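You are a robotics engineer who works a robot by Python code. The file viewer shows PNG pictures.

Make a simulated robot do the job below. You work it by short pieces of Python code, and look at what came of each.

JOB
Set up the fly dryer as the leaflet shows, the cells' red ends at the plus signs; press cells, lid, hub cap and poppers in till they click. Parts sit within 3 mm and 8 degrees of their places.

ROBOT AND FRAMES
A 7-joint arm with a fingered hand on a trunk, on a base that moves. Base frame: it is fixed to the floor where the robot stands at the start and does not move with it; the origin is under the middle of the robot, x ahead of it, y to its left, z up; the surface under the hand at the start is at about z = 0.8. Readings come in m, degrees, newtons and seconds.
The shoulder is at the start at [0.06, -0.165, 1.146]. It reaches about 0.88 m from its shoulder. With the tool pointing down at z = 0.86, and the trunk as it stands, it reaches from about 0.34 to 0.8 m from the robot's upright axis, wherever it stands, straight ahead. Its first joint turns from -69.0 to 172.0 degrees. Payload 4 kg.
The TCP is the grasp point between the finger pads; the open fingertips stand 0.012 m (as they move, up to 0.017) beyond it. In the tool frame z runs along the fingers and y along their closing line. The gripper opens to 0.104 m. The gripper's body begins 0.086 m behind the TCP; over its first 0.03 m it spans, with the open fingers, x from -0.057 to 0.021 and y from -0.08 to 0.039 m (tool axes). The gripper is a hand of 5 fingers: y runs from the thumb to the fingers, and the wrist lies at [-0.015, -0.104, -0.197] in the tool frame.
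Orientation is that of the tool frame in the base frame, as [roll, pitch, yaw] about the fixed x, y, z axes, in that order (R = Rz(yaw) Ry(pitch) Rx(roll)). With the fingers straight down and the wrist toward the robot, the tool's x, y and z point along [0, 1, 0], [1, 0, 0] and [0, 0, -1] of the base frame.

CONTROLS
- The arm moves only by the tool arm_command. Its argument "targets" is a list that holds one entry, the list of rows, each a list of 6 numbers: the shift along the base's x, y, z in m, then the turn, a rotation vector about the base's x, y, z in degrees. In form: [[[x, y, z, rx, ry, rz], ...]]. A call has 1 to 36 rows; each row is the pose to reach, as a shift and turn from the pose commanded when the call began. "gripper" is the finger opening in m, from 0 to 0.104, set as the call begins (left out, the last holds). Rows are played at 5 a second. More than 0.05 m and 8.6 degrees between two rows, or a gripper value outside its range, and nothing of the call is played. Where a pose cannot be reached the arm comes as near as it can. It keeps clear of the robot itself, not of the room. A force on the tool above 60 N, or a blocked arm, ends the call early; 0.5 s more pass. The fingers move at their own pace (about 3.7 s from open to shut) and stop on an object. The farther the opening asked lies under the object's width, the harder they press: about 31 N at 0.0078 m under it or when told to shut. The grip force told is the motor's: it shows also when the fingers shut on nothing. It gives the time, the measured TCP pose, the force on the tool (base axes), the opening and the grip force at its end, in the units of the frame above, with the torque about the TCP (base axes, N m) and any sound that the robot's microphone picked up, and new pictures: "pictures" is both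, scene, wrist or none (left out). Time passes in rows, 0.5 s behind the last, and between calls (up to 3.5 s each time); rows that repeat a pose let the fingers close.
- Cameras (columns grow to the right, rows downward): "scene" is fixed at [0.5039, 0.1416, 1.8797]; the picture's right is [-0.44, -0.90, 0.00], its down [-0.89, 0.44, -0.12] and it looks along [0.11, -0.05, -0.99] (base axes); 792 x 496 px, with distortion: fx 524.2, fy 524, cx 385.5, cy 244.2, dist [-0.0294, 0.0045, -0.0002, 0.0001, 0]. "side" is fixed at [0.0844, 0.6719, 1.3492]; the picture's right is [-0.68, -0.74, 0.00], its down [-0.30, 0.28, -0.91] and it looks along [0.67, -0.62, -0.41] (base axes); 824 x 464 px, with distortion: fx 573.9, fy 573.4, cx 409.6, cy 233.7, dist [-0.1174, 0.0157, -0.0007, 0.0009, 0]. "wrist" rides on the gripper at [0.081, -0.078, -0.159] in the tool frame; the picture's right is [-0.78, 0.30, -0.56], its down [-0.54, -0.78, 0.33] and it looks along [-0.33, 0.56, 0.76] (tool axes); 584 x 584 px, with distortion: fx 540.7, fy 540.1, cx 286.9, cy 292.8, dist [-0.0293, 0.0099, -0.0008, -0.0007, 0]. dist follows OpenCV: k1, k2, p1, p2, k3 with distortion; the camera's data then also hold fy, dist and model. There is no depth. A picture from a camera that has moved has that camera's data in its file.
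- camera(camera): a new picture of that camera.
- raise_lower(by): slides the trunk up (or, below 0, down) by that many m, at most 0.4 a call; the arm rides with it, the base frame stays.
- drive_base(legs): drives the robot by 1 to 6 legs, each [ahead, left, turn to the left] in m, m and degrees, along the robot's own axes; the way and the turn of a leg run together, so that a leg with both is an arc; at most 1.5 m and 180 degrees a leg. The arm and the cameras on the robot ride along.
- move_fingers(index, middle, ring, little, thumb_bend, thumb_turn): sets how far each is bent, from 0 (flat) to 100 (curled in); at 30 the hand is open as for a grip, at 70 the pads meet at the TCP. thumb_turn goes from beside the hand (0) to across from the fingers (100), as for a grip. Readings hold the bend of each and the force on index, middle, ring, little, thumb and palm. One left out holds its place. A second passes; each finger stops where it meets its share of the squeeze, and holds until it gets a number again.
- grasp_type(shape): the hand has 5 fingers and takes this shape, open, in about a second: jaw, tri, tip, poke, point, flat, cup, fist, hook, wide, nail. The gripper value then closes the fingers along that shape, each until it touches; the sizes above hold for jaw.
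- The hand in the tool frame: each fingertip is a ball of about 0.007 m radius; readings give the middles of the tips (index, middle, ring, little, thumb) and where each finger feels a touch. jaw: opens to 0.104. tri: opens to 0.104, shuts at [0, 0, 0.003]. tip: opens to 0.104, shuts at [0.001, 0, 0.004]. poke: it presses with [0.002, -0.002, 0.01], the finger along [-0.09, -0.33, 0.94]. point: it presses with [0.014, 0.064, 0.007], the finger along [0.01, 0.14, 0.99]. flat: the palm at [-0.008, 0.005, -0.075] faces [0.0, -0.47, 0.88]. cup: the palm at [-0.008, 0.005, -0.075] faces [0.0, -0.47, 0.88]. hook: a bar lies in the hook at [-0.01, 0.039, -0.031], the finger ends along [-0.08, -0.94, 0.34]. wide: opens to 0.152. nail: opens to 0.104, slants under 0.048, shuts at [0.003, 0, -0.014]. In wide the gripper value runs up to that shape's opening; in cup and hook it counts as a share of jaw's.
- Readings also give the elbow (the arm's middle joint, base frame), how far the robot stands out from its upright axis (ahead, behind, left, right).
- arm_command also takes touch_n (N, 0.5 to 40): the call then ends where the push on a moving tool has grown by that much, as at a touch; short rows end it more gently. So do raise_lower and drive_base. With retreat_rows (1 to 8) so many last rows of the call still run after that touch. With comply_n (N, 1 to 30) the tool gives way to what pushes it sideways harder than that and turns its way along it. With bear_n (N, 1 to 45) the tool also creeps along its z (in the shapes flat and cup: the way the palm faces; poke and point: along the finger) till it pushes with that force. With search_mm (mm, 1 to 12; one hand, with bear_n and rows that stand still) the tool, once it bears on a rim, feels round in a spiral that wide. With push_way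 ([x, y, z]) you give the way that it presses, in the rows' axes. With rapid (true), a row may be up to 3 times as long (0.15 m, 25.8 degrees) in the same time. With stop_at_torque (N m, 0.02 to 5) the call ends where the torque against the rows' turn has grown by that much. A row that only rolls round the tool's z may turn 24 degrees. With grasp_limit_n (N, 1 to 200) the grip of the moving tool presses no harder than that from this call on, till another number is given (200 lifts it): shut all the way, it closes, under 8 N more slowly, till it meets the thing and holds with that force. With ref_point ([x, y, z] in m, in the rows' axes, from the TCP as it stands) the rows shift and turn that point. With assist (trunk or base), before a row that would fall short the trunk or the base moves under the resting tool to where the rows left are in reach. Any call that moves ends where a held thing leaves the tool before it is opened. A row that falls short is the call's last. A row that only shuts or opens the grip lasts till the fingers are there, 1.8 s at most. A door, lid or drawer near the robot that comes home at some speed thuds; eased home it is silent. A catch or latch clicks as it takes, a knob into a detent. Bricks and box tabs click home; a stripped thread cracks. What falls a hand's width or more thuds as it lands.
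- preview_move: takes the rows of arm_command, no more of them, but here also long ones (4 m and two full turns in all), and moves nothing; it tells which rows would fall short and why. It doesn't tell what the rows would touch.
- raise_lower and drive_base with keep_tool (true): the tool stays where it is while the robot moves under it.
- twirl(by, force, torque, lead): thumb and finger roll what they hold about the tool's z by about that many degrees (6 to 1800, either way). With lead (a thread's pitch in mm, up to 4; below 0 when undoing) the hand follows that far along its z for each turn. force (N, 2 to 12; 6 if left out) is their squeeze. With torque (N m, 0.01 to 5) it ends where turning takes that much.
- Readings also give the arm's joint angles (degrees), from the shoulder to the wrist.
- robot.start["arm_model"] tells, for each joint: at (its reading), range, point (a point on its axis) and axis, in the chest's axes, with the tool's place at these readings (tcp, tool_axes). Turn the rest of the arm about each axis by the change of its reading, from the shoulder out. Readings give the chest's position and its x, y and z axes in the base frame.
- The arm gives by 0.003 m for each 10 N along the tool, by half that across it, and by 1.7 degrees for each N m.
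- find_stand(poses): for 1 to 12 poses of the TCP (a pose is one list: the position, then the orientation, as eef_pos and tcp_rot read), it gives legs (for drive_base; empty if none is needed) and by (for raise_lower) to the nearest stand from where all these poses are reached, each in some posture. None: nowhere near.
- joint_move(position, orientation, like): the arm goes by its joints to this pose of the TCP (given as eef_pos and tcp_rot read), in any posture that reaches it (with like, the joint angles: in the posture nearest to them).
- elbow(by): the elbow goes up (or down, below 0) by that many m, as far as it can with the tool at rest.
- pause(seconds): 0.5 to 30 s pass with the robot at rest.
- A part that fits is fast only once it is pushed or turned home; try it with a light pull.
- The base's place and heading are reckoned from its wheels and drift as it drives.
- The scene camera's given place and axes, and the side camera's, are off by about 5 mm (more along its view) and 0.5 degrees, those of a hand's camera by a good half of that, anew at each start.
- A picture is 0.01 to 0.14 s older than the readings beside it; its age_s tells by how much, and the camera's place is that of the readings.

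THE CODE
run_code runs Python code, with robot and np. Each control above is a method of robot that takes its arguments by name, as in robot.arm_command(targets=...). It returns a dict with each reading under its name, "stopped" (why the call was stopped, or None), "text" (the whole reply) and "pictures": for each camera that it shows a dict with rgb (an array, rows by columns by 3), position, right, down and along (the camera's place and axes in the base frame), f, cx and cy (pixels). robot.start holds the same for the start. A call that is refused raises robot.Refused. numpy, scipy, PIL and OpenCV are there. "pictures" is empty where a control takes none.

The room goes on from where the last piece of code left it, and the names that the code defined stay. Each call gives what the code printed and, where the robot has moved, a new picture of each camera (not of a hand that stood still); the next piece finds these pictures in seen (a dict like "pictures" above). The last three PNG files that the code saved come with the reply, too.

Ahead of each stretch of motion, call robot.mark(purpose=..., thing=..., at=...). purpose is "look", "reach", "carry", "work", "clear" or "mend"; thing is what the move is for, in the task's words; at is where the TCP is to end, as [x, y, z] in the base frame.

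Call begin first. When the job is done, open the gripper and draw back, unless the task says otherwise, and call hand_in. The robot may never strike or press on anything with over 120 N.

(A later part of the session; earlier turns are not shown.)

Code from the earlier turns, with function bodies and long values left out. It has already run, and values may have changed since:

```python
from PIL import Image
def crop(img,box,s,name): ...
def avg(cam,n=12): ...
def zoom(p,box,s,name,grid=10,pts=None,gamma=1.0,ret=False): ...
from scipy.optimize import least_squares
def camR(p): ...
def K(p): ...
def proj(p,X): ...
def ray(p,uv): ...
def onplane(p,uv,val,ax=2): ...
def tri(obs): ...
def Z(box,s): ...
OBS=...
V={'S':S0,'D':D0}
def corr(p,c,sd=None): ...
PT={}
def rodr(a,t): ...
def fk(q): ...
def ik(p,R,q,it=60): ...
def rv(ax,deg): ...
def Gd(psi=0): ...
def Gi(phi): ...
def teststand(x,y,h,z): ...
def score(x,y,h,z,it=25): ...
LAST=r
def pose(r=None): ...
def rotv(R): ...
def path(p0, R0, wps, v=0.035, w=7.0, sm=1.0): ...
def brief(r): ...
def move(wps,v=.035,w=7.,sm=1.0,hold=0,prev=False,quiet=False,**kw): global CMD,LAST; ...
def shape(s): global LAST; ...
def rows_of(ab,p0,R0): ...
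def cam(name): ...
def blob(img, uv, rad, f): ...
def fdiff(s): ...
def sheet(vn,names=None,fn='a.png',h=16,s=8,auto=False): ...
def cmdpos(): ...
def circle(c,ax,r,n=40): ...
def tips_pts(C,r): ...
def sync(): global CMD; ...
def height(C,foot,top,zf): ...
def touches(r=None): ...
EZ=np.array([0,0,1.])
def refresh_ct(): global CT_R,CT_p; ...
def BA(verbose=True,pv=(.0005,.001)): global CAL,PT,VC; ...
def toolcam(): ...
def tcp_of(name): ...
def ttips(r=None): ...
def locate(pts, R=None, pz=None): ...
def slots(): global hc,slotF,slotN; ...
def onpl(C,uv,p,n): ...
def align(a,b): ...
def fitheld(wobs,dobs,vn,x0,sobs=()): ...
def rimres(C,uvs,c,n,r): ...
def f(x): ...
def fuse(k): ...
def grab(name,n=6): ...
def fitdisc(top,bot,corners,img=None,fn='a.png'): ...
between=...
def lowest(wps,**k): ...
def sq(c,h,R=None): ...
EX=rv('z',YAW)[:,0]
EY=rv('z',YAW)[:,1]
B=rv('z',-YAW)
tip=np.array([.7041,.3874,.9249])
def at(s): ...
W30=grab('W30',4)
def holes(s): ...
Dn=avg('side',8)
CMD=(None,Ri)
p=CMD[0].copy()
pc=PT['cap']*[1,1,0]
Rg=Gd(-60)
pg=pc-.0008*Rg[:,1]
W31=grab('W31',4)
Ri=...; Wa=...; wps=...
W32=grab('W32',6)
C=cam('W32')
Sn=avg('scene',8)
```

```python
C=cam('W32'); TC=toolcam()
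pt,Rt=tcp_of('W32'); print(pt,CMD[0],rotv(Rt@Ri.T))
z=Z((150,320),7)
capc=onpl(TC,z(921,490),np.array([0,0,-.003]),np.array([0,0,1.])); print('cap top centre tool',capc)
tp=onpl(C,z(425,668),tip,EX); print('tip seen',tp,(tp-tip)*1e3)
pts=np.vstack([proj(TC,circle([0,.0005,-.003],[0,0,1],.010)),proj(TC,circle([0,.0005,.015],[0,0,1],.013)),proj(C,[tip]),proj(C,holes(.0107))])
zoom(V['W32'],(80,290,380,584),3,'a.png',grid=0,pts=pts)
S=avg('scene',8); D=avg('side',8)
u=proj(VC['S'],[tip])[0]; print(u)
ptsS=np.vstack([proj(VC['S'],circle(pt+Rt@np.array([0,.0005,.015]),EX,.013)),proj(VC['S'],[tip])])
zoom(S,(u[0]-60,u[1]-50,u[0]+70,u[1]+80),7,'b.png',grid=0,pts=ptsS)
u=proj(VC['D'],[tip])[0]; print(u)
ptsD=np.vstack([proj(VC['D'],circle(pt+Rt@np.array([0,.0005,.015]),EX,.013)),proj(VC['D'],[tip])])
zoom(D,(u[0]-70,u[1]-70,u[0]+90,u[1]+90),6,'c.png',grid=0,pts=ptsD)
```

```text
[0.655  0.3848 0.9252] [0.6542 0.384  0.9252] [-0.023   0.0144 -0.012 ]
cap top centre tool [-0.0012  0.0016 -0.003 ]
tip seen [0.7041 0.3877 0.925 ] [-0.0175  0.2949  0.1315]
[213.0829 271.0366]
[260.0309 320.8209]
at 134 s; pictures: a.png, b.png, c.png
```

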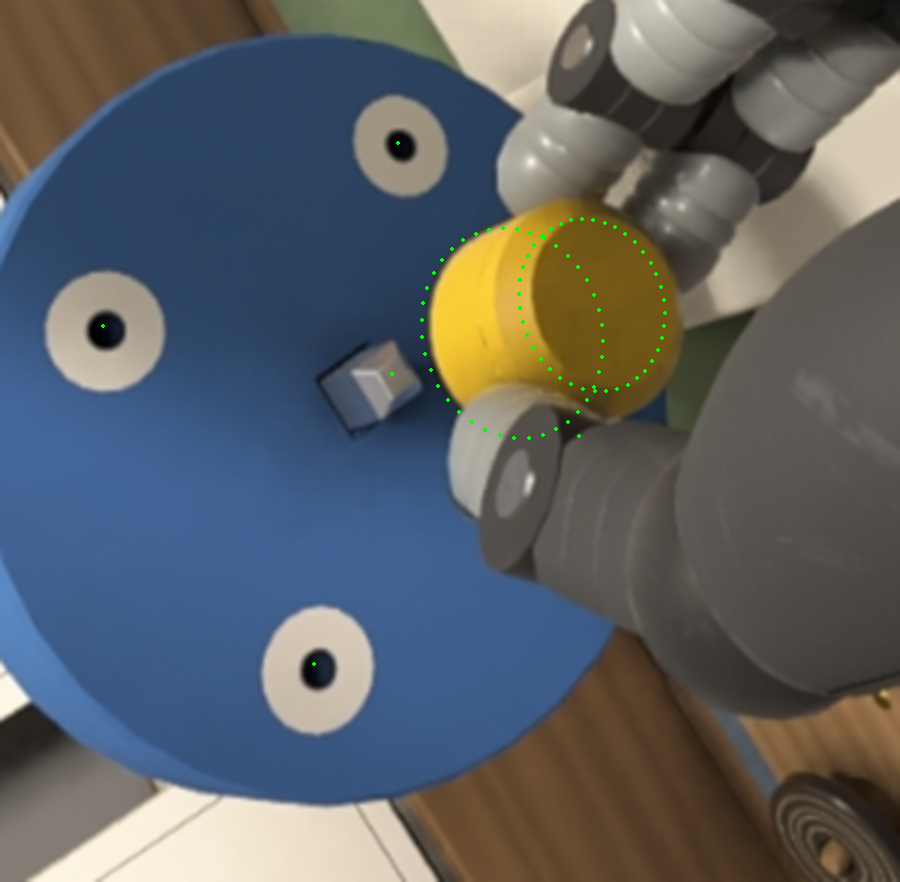

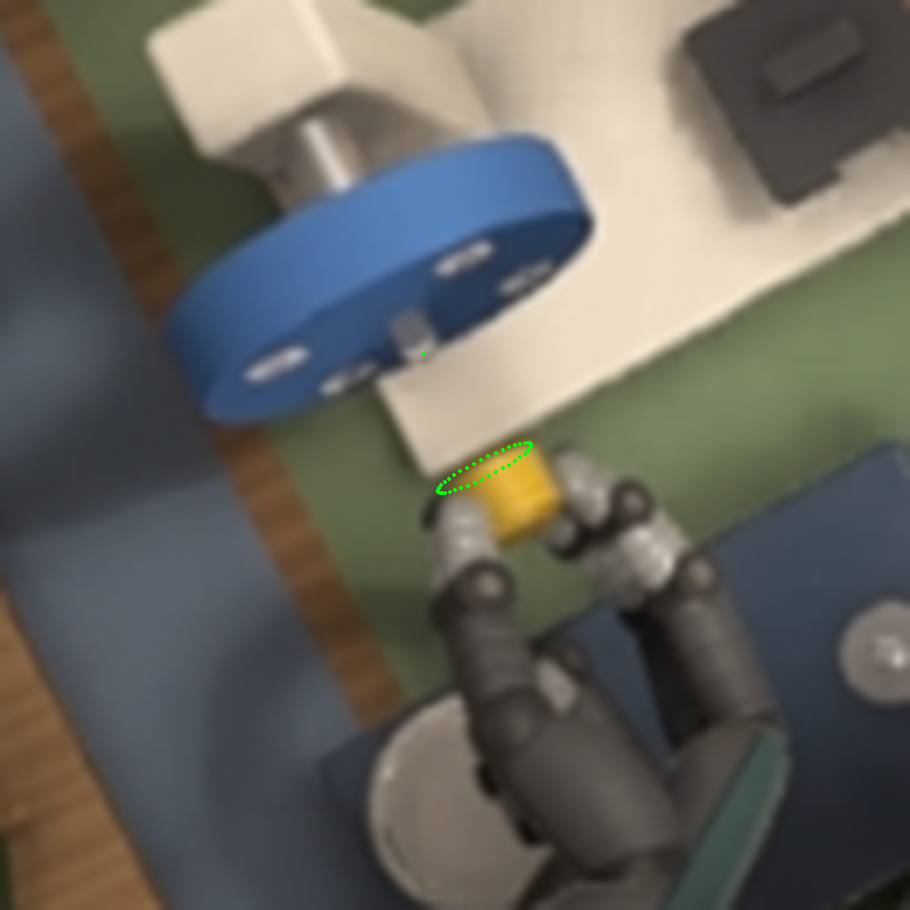

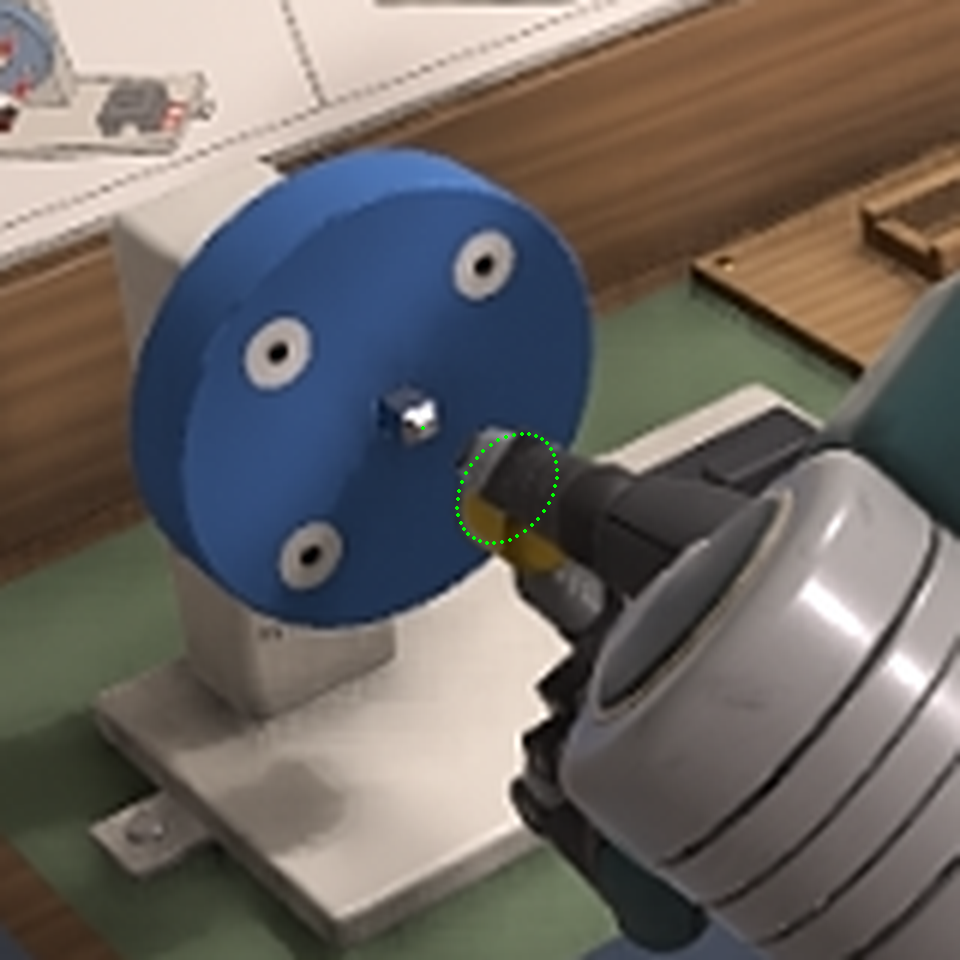

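```python
zoom(V['W32'],(210,345,320,445),9,'a.png',grid=10)
uS=proj(VC['S'],[pt+Rt@np.array([0,0,.006])])[0]; uD=proj(VC['D'],[pt+Rt@np.array([0,0,.006])])[0]; print(uS,uD)
bS=(int(uS[0])-20,int(uS[1])-28,int(uS[0])+20,int(uS[1])+14); bD=(int(uD[0])-28,int(uD[1])-25,int(uD[0])+20,int(uD[1])+20); print(bS,bD)
zoom(S,bS,20,'b.png',grid=5); zoom(D,bD,20,'c.png',grid=5,gamma=.7)
```

```text
[223.8954 291.7236] [277.8074 333.457 ]
(203, 263, 243, 305) (249, 308, 297, 353)
at 134 s; pictures: a.png, b.png, c.png
```

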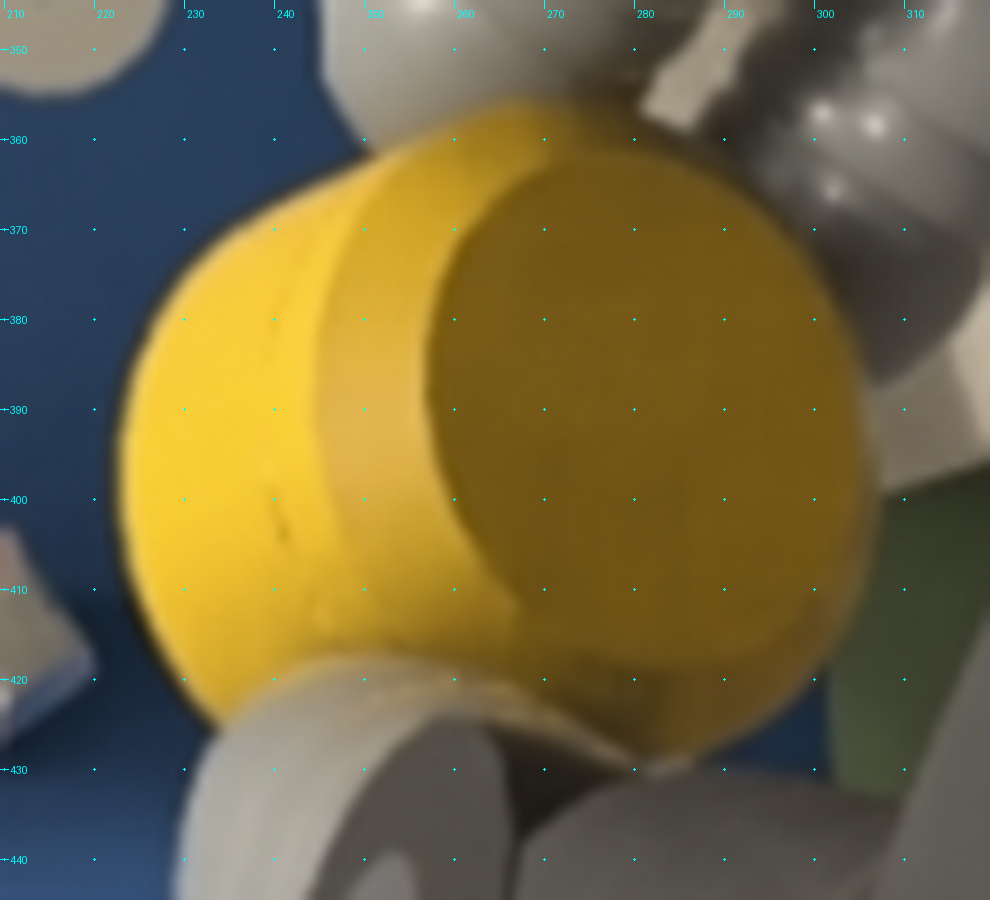

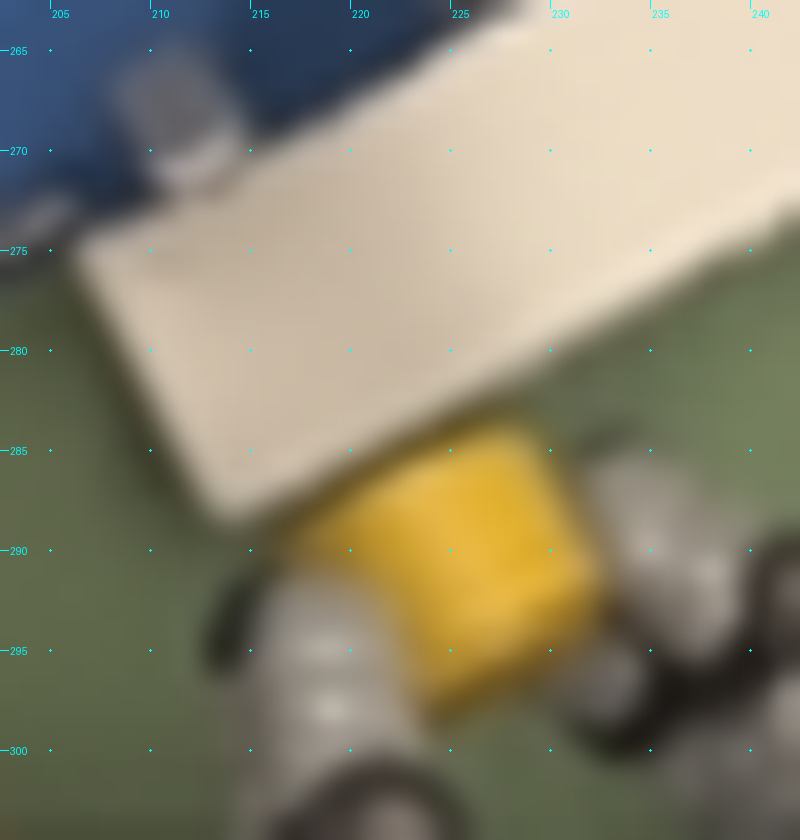

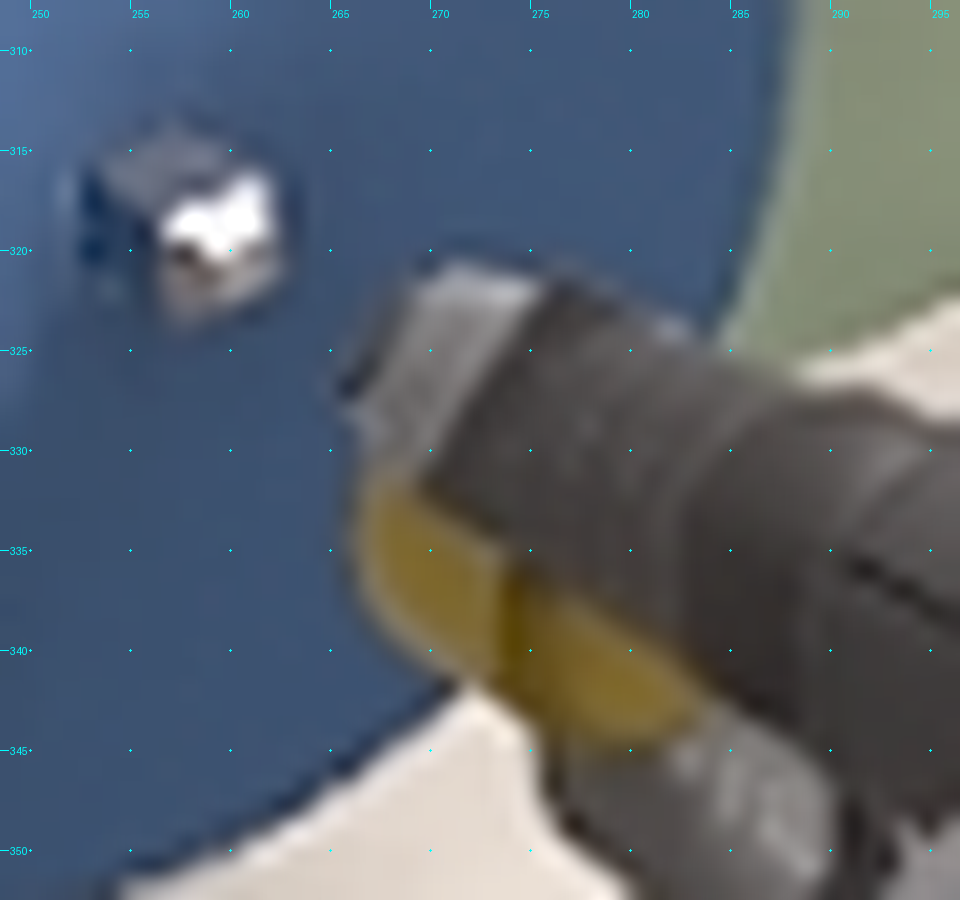

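```python
z=Z((210,345),9); zd=Z((249,308),20); zs=Z((203,263),20)
top=[z(*p) for p in [(425,370),(435,290),(470,210),(540,160),(610,150),(700,180),(800,290),(850,400),(858,500),(830,590),(760,655),(680,668),(600,655),(520,608),(465,530),(435,450)]]
sh=[z(*p) for p in [(315,400),(325,290),(360,200),(420,135),(520,100),(880,480),(865,580),(810,680),(740,735),(690,760),(335,510)]]
bo=[z(*p) for p in [(120,450),(135,360),(185,275),(125,550),(160,645),(215,720)]]
def f(x):
    c=x[:3]; a=np.array([x[3],x[4],1]); a/=np.linalg.norm(a); rt,rb,hs,H=x[5:9]
    r=rimres(TC,top,c,a,rt)+rimres(TC,sh,c+a*hs,a,rb)+rimres(TC,bo,c+a*H,a,rb)
    return np.r_[np.array(r)/.00015,(rb-.013)/.00005,(H-.018)/.0003]
s=least_squares(f,[0,0,-.003,0,0,.01,.013,.004,.018],x_scale=.001); print(np.round(s.x*1e3,2),np.round(np.sqrt(np.diag(np.linalg.inv(s.jac.T@s.jac)))*1e3,2),np.round(s.fun,1))
c=s.x[:3]; a=np.array([s.x[3],s.x[4],1]); a/=np.linalg.norm(a); capb=c+a*s.x[8]; print('open end',capb)
print(np.round(np.array(LAST['fingertips'])*1e3,1))
def capdraw(Cm,cb,a): 
    W=lambda X:pt+X@Rt.T
    return np.vstack([proj(Cm,W(circle(cb,a,.013))),proj(Cm,W(circle(cb-a*.014,a,.013))),proj(Cm,W(circle(cb-a*.018,a,.010))),proj(Cm,[tip])])
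zoom(S,bS,20,'b.png',grid=0,pts=capdraw(VC['S'],capb,a)); zoom(D,bD,20,'c.png',grid=0,gamma=.7,pts=capdraw(VC['D'],capb,a))
```

```text
[  0.41   0.02  -6.21   6.85 -58.58  10.03  13.01   2.67  17.45] [0.37 0.36 0.74 6.3  9.59 0.07 0.05 0.12 0.22] [-1.  -0.6  1.1  0.7  0.3 -0.9 -3.7 -0.7  1.5  2.5  1.5 -0.8 -0.2  1.1 -0.1 -0.8  0.1  0.1  0.9  1.  -0.5  1.2  0.5 -0.7 -1.4  0.1  0.4 -0.2  0.9  0.7  0.3
 -0.5 -2.   0.2 -1.8]
open end [ 0.0005 -0.001   0.0112]
[[  8.2  16.    4. ]
 [ -9.2  15.9   4. ]
 [-25.   -3.9 -65.5]
 [-37.3  -5.4 -70.8]
 [  0.1 -17.7   3.3]]
at 134 s; pictures: b.png, c.png
```

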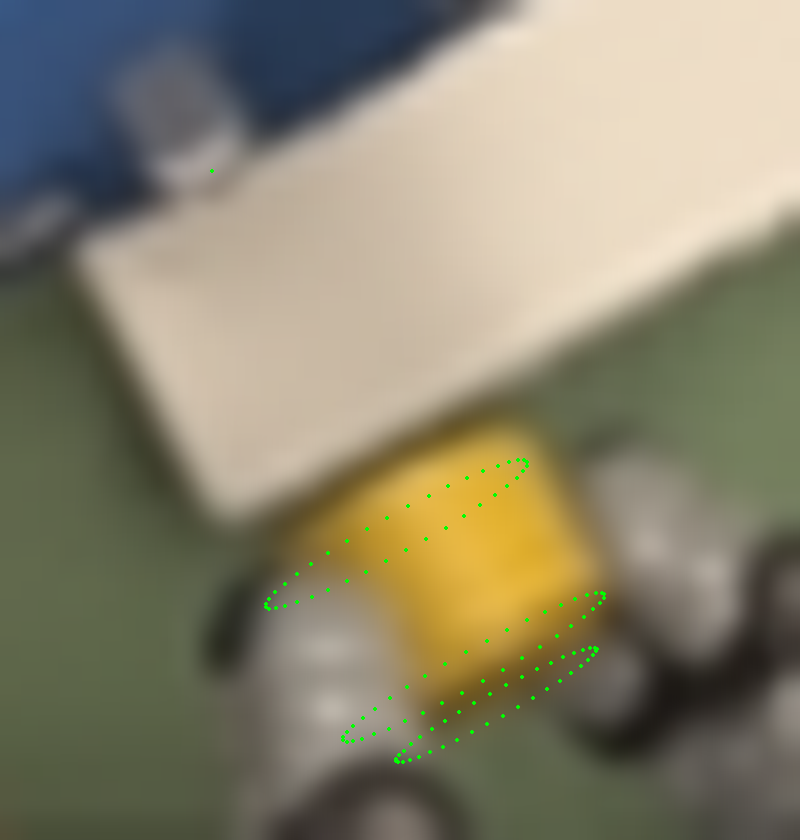

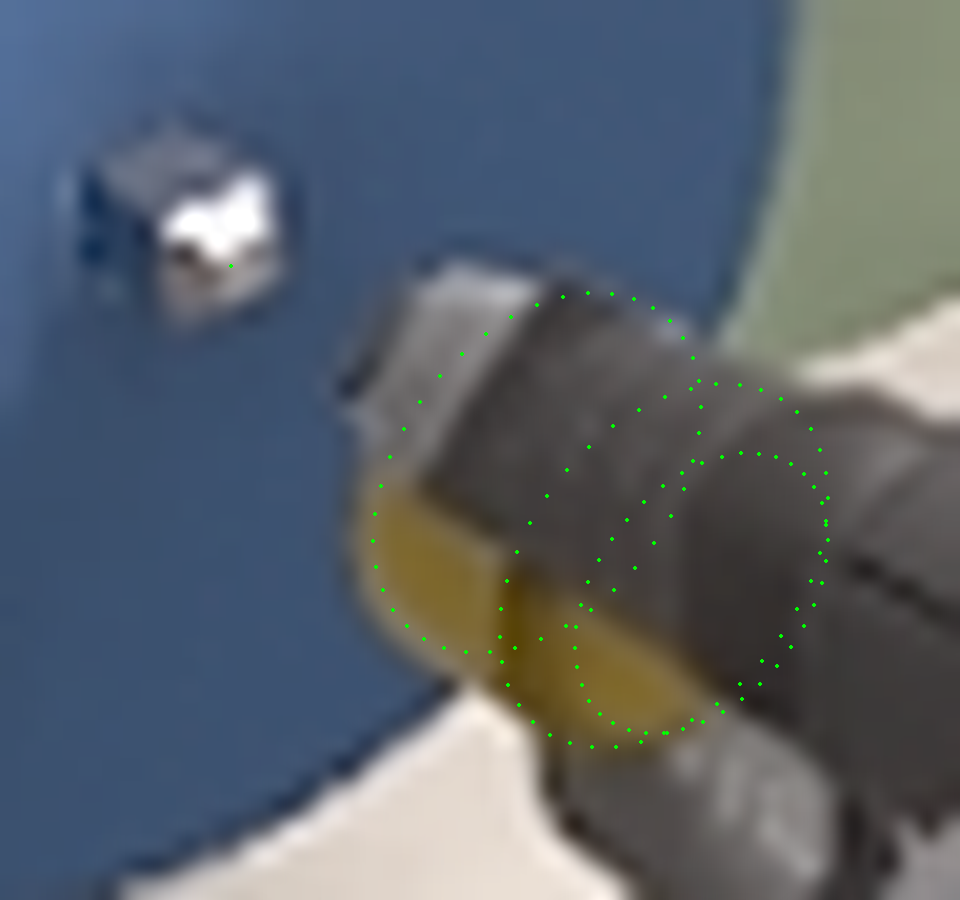

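```python
capo=np.array([-.0005,0.0001,.0138]); corr_=np.array([-.0005,-.0004,0.0001])
pcap=lambda s: tip+corr_+s*EX-Ri@capo
robot.mark(purpose='carry',thing='hub cap',at=pcap(.0107).tolist())
r=move([(pcap(-.006),Ri,.012)],sm=.5,quiet=True)
r=move([(pcap(.0125),Ri,.003)],sm=.1,touch_n=4)
p,R=pose(); print('open end s=',((p+R@capo)-tip)@EX*1e3,B@((p+R@capo)-tip)*1e3); print(r['text'])
```

```text
stopped: None | err mm [ 0.8 -0.2 -0.1] deg [-0.01  0.09  0.05]
t: 137.6 | eef_pos: [0.6983, 0.3866, 0.9255] | tcp_rot: [-90.1, -30.0, -86.5] | contact_force: [-1.5, -0.5, 1.0] | torque: [-0.03, -0.01, -0.01] | finger_gap: 0.0183 | grasp_force: 14.1 | bend: [64.0, 64.0, 100.0, 100.0, 63.0, 100.0] | finger forces: [7.3, 6.3, 0.1, 0.0, 14.4, 0.1] | fingertips: [[0.0086, 0.0149, 0.0022], [-0.0092, 0.0159, 0.004], [-0.025, -0.0039, -0.0655], [-0.0373, -0.0054, -0.0708], [-0.0007, -0.017, 0.003]] | touch: [[0.0074, 0.0112, 0.0026], [-0.0062, 0.0121, 0.0037], -, -, [0.0005, -0.0123, 0.0025]] | joint angles: [88.6, 5.6, -111.8, 83.4, -140.2, 98.3, 86.3] | joints allow a turn about the tool's z of: [60.0, -70.0] | stopped in row 7: the force on the tool changed by as much as was asked; the commanded pose now lies on the row's line, as far along as the tool got
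stopped: stopped in row 7: the force on the tool changed by as much as was asked; the commanded pose now lies on the row's line, as far along as the tool got | err mm [-4.   0.1  0.2] deg [-0.01  0.09  0.05]
open end s= 7.961899864964013 [ 7.9619 -0.0596  0.2425]
t: 137.6
eef_pos: [0.6983, 0.3866, 0.9255]
tcp_rot: [-90.1, -30.0, -86.5]
contact_force: [-1.5, -0.5, 1.0]
torque: [-0.03, -0.01, -0.01]
finger_gap: 0.0183
grasp_force: 14.1
shape: tri
bend: [64.0, 64.0, 100.0, 100.0, 63.0, 100.0]
finger forces: [7.3, 6.3, 0.1, 0.0, 14.4, 0.1]
fingertips: [[0.0086, 0.0149, 0.0022], [-0.0092, 0.0159, 0.004], [-0.025, -0.0039, -0.0655], [-0.0373, -0.0054, -0.0708], [-0.0007, -0.017, 0.003]]
touch: [[0.0074, 0.0112, 0.0026], [-0.0062, 0.0121, 0.0037], -, -, [0.0005, -0.0123, 0.0025]]
joint angles: [88.6, 5.6, -111.8, 83.4, -140.2, 98.3, 86.3]
elbow: [0.5174, 0.1414, 1.132]
joints allow a turn about the tool's z of: [60.0, -70.0]
trunk travel left (down, up): [-0.64, 0.27]
robot x, y, heading: [0.084, 0.1723, 20.3]
stands out: [0.672, 0.24, 0.24, 0.251]
chest position: [0.0837, 0.1723, 1.1443]
chest axes: [[0.9377, 0.3475, -0.0028], [-0.3475, 0.9377, 0.0008], [0.0029, 0.0002, 1.0]]
stopped in row 7: the force on the tool changed by as much as was asked; the commanded pose now lies on the row's line, as far along as the tool got
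at 138 s; pictures: scene, wrist, side
```

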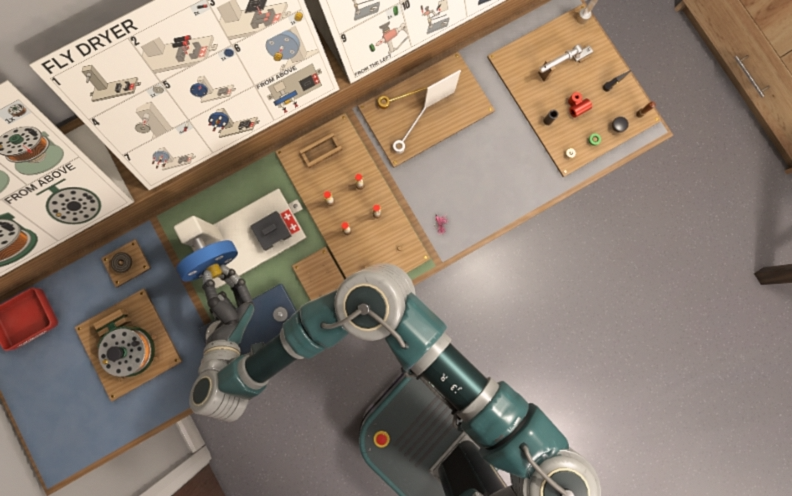

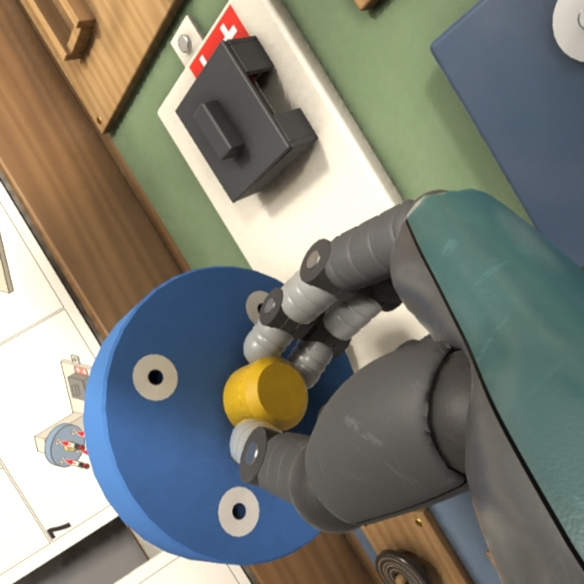

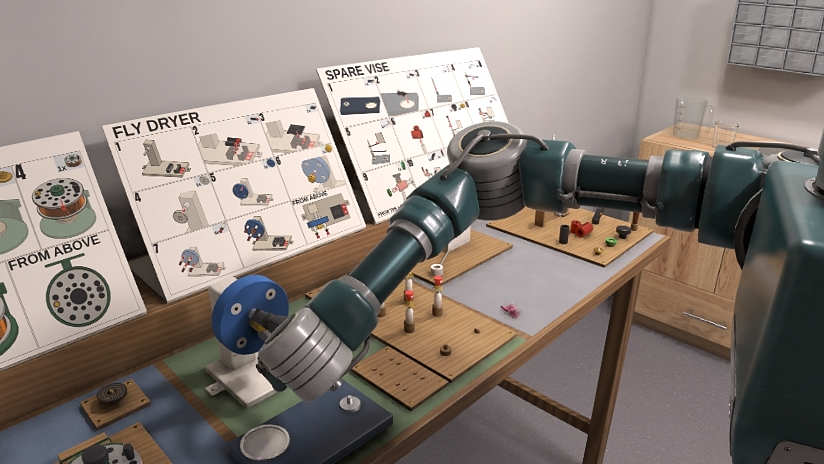

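```python
CMD=(None,Ri); sync(); print(CMD[0],B@(CMD[0]+Ri@capo-tip)*1e3)
robot.mark(purpose='work',thing='hub cap',at=pcap(.0107).tolist())
r=move([(pcap(.0165),Ri,.002)],sm=.1,hold=2,gripper=0.0,grasp_limit_n=24)
p,R=pose(); print('open end',B@((p+R@capo)-tip)*1e3); print([l for l in r['text'].split('\n') if 'heard' in l or 'mean' in l])
```

```text
[0.6995 0.3861 0.9252] [ 9.154  -0.6229 -0.0172]
t: 138.9 | eef_pos: [0.7016, 0.387, 0.9249] | tcp_rot: [-90.3, -30.1, -86.3] | contact_force: [-10.6, -2.2, 2.4] | mean force: [-10.34, -2.06, 1.96] | torque: [0.02, 0.0, -0.02] | finger_gap: 0.0162 | grasp_force: 23.6 | bend: [64.0, 64.0, 100.0, 100.0, 63.0, 100.0] | finger forces: [11.9, 8.6, 0.0, 0.1, 23.7, 0.0] | fingertips: [[0.0102, 0.0147, 0.0037], [-0.0105, 0.0149, 0.0039], [-0.025, -0.0039, -0.0655], [-0.0373, -0.0054, -0.0708], [-0.0007, -0.017, 0.003]] | touch: [[0.0078, 0.0109, 0.0035], [-0.0066, 0.0106, 0.0032], -, -, [0.0006, -0.0121, 0.0028]] | joint angles: [88.5, 5.5, -111.8, 82.5, -140.1, 97.7, 85.6] | joints allow a turn about the tool's z of: [60.0, -80.0] | heard: snap
stopped: None | err mm [-4.7  0.2 -0.4] deg [-0.12  0.25  0.15]
open end [11.278   0.1674 -0.3998]
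['mean force: [-10.34, -2.06, 1.96]', 'heard: snap']
at 139 s; pictures: scene, wrist, side
```

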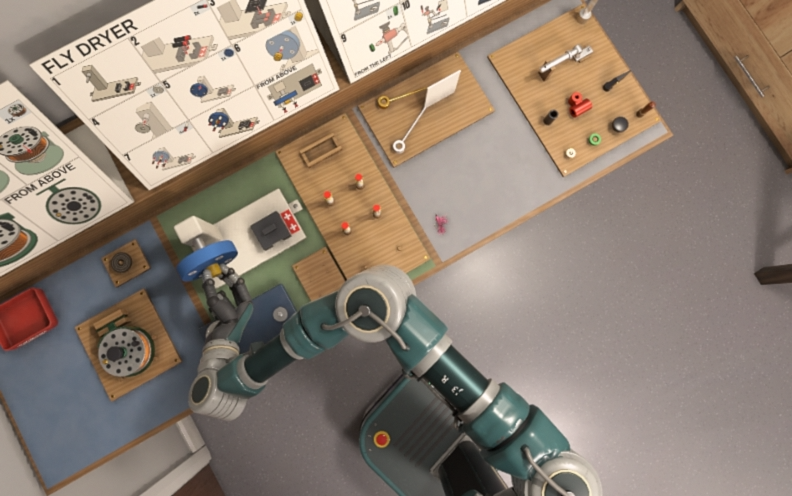

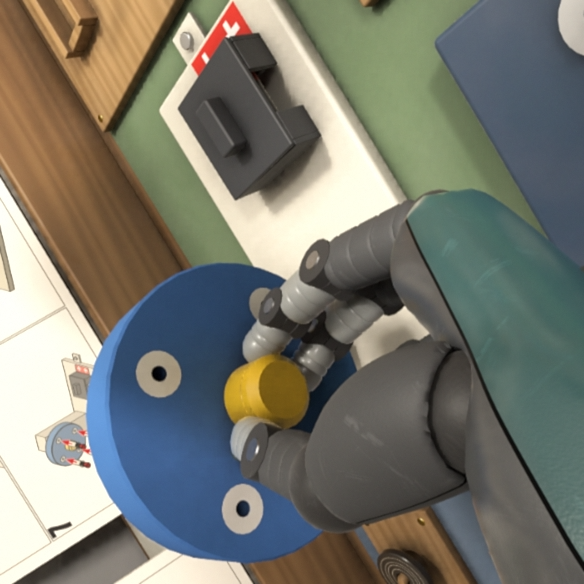

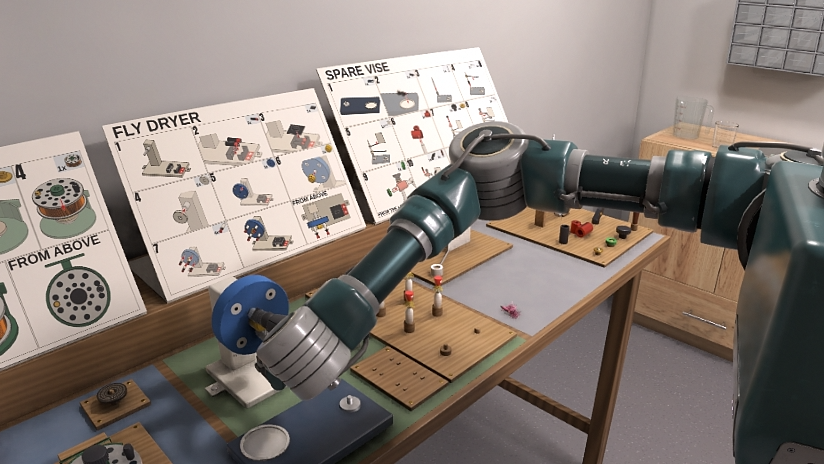

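```python
r=move([(pcap(.0090),Ri,.004)],sm=.1,hold=2)
p,R=pose(); print('open end',B@((p+R@capo)-tip)*1e3)
S=avg('scene',8); D=avg('side',12)
zoom(D,(370,255,460,345),10,'a.png',grid=10)
print({k:np.round(PT[k],4) for k in('pA','pB','pC','pD')}); print(list(V.keys()))
```

```text
t: 140.0 | eef_pos: [0.6998, 0.3868, 0.9253] | tcp_rot: [-90.1, -30.1, -86.6] | contact_force: [1.3, -0.3, 2.7] | mean force: [0.7, 0.67, 1.57] | torque: [-0.01, -0.02, -0.06] | finger_gap: 0.0156 | grasp_force: 24.4 | bend: [64.0, 64.0, 100.0, 100.0, 63.0, 100.0] | finger forces: [11.6, 8.7, 0.0, 0.1, 22.8, 0.0] | fingertips: [[0.0092, 0.015, 0.0043], [-0.0105, 0.0149, 0.0039], [-0.025, -0.0039, -0.0655], [-0.0373, -0.0054, -0.0708], [-0.0007, -0.017, 0.003]] | touch: [[0.0071, 0.011, 0.0039], [-0.0072, 0.0115, 0.0044], -, -, [0.0004, -0.0122, 0.0032]] | joint angles: [88.6, 5.7, -111.7, 83.4, -140.2, 98.4, 86.2] | joints allow a turn about the tool's z of: [60.0, -70.0]
stopped: None | err mm [ 1.   0.5 -0. ] deg [-0.1   0.08 -0.05]
open end [9.4718 0.0264 0.0419]
{'pA': array([0.7512, 0.1395, 0.8813]), 'pB': array([0.7554, 0.0696, 0.8813]), 'pC': array([0.6813, 0.1354, 0.8814]), 'pD': array([0.6853, 0.0657, 0.8814])}
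['S', 'D', 'W0', 'W1', 'W2', 'W3', 'W4', 'W5', 'W6', 'W7', 'W8', 'W9', 'W10', 'W11', 'W12', 'W13', 'W14', 'W15', 'W16', 'W17', 'W18', 'W19', 'W20', 'W21', 'W22', 'W23', 'W24', 'W25', 'W26', 'W27', 'W28', 'W29', 'W30', 'W31', 'W32']
at 140 s; pictures: scene, wrist, side, a.png
```

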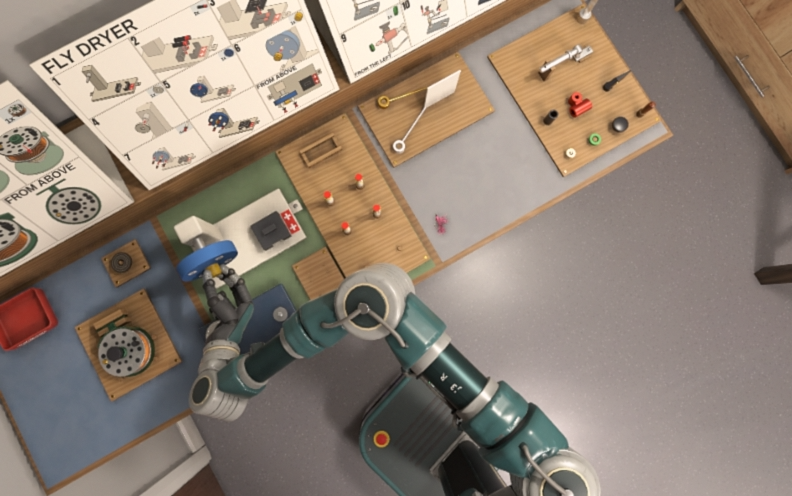

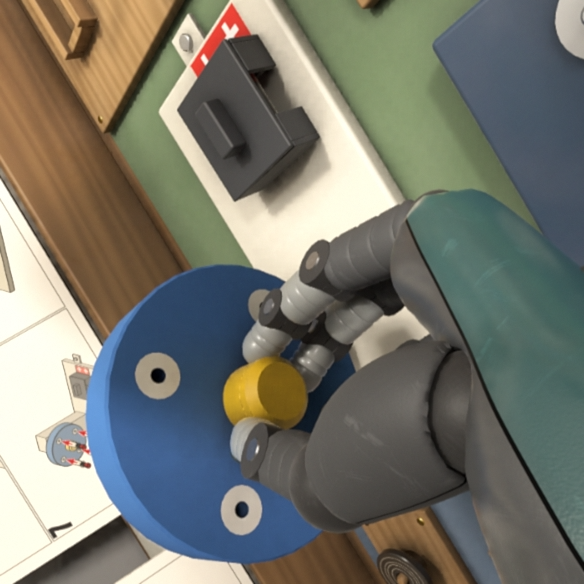

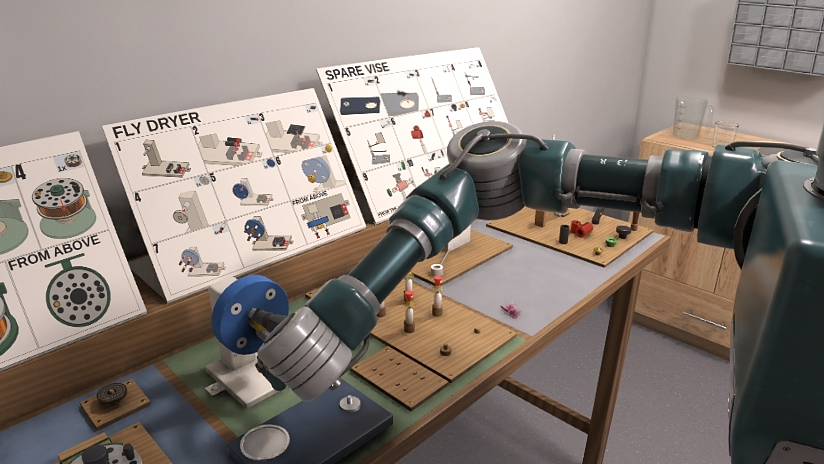

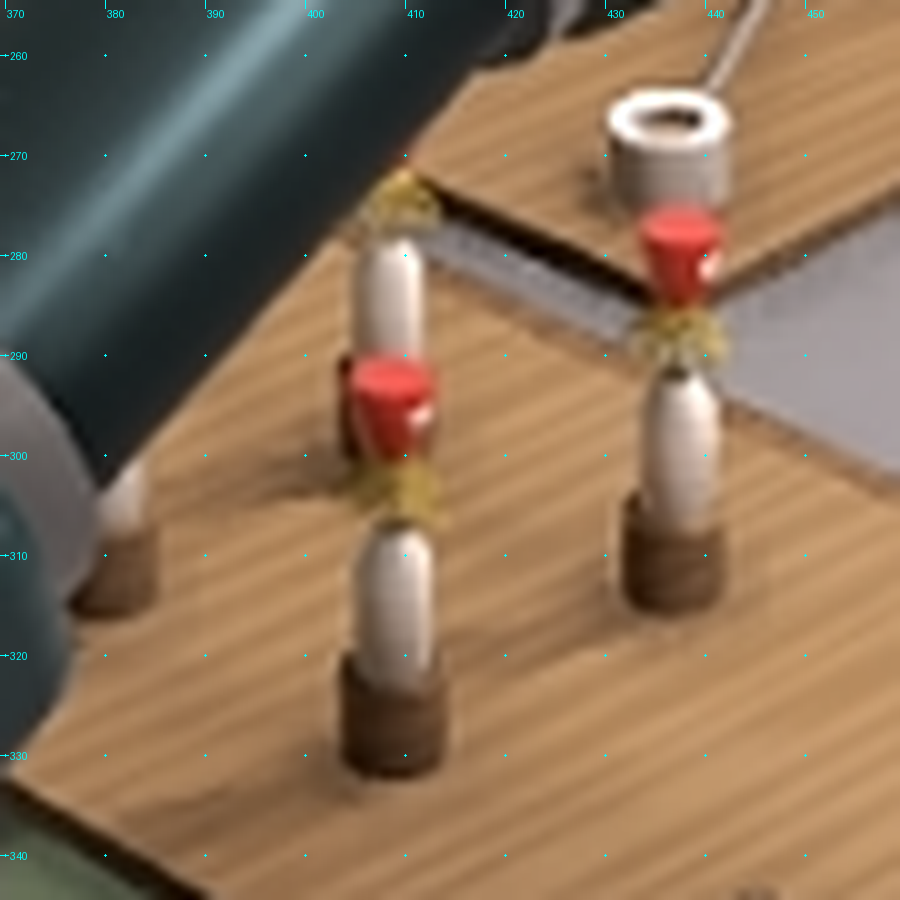

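```python
r=move([(pcap(.0068),Ri,.004)],sm=.1,hold=2)
p,R=pose(); print('open end',B@((p+R@capo)-tip)*1e3)
# best earlier wrist views of the poppers
res=[]
for k in V:
    if k[0]!='W': continue
    C=cam(k)
    for n in('pA','pB','pC','pD'):
        X=PT[n]-[0,0,.03]; d=X-C['position']
        if d@C['along']<.05: continue
        u=proj(C,[X])[0]
        if 30<u[0]<554 and 30<u[1]<554: res.append((round(np.linalg.norm(d),3),k,n,np.round(u)))
res.sort(key=lambda t:t[0]); print(res[:14])
ims=[]
for d,k,n,u in res[:8]:
    ims.append(zoom(V[k],(u[0]-70,u[1]-70,u[0]+70,u[1]+70),3,None,grid=0,ret=True))
W=Image.new('RGB',(420*4,840))
for i,im in enumerate(ims): W.paste(im,((i%4)*420,(i//4)*420))
W.save('a.png')
```

```text
t: 140.7 | eef_pos: [0.6986, 0.3869, 0.9252] | tcp_rot: [-90.2, -30.1, -86.3] | contact_force: [6.4, 2.8, 1.0] | mean force: [5.27, 1.21, 0.42] | torque: [-0.05, 0.03, -0.05] | finger_gap: 0.0156 | grasp_force: 24.2 | bend: [64.0, 64.0, 100.0, 100.0, 63.0, 100.0] | finger forces: [12.5, 9.9, 0.0, 0.0, 22.1, 0.0] | fingertips: [[0.0086, 0.0149, 0.0041], [-0.0105, 0.0149, 0.0039], [-0.025, -0.0039, -0.0655], [-0.0373, -0.0054, -0.0708], [-0.0007, -0.017, 0.003]] | touch: [[0.0063, 0.0121, 0.0037], [-0.0074, 0.0115, 0.0036], -, -, [0.0005, -0.0119, 0.0036]] | joint angles: [88.7, 5.8, -111.7, 83.9, -140.1, 98.7, 86.4] | joints allow a turn about the tool's z of: [60.0, -70.0]
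stopped: None | err mm [ 2.   0.7 -0.1] deg [-0.11  0.17  0.2 ]
open end [ 8.2775  0.2576 -0.0789]
[(np.float64(0.191), 'W31', 'pD', array([171., 248.])), (np.float64(0.196), 'W21', 'pC', array([163., 173.])), (np.float64(0.2), 'W22', 'pC', array([158., 181.])), (np.float64(0.214), 'W31', 'pB', array([65., 75.])), (np.float64(0.242), 'W21', 'pD', array([292., 130.])), (np.float64(0.245), 'W22', 'pD', array([286., 138.])), (np.float64(0.253), 'W6', 'pC', array([384., 132.])), (np.float64(0.255), 'W7', 'pA', array([242.,  47.])), (np.float64(0.261), 'W7', 'pC', array([358., 155.])), (np.float64(0.266), 'W9', 'pA', array([552., 522.])), (np.float64(0.273), 'W5', 'pA', array([252., 129.])), (np.float64(0.275), 'W20', 'pA', array([523., 541.])), (np.float64(0.281), 'W8', 'pA', array([511., 511.])), (np.float64(0.283), 'W19', 'pA', array([503., 540.]))]
at 141 s; pictures: scene, wrist, side, a.png
```

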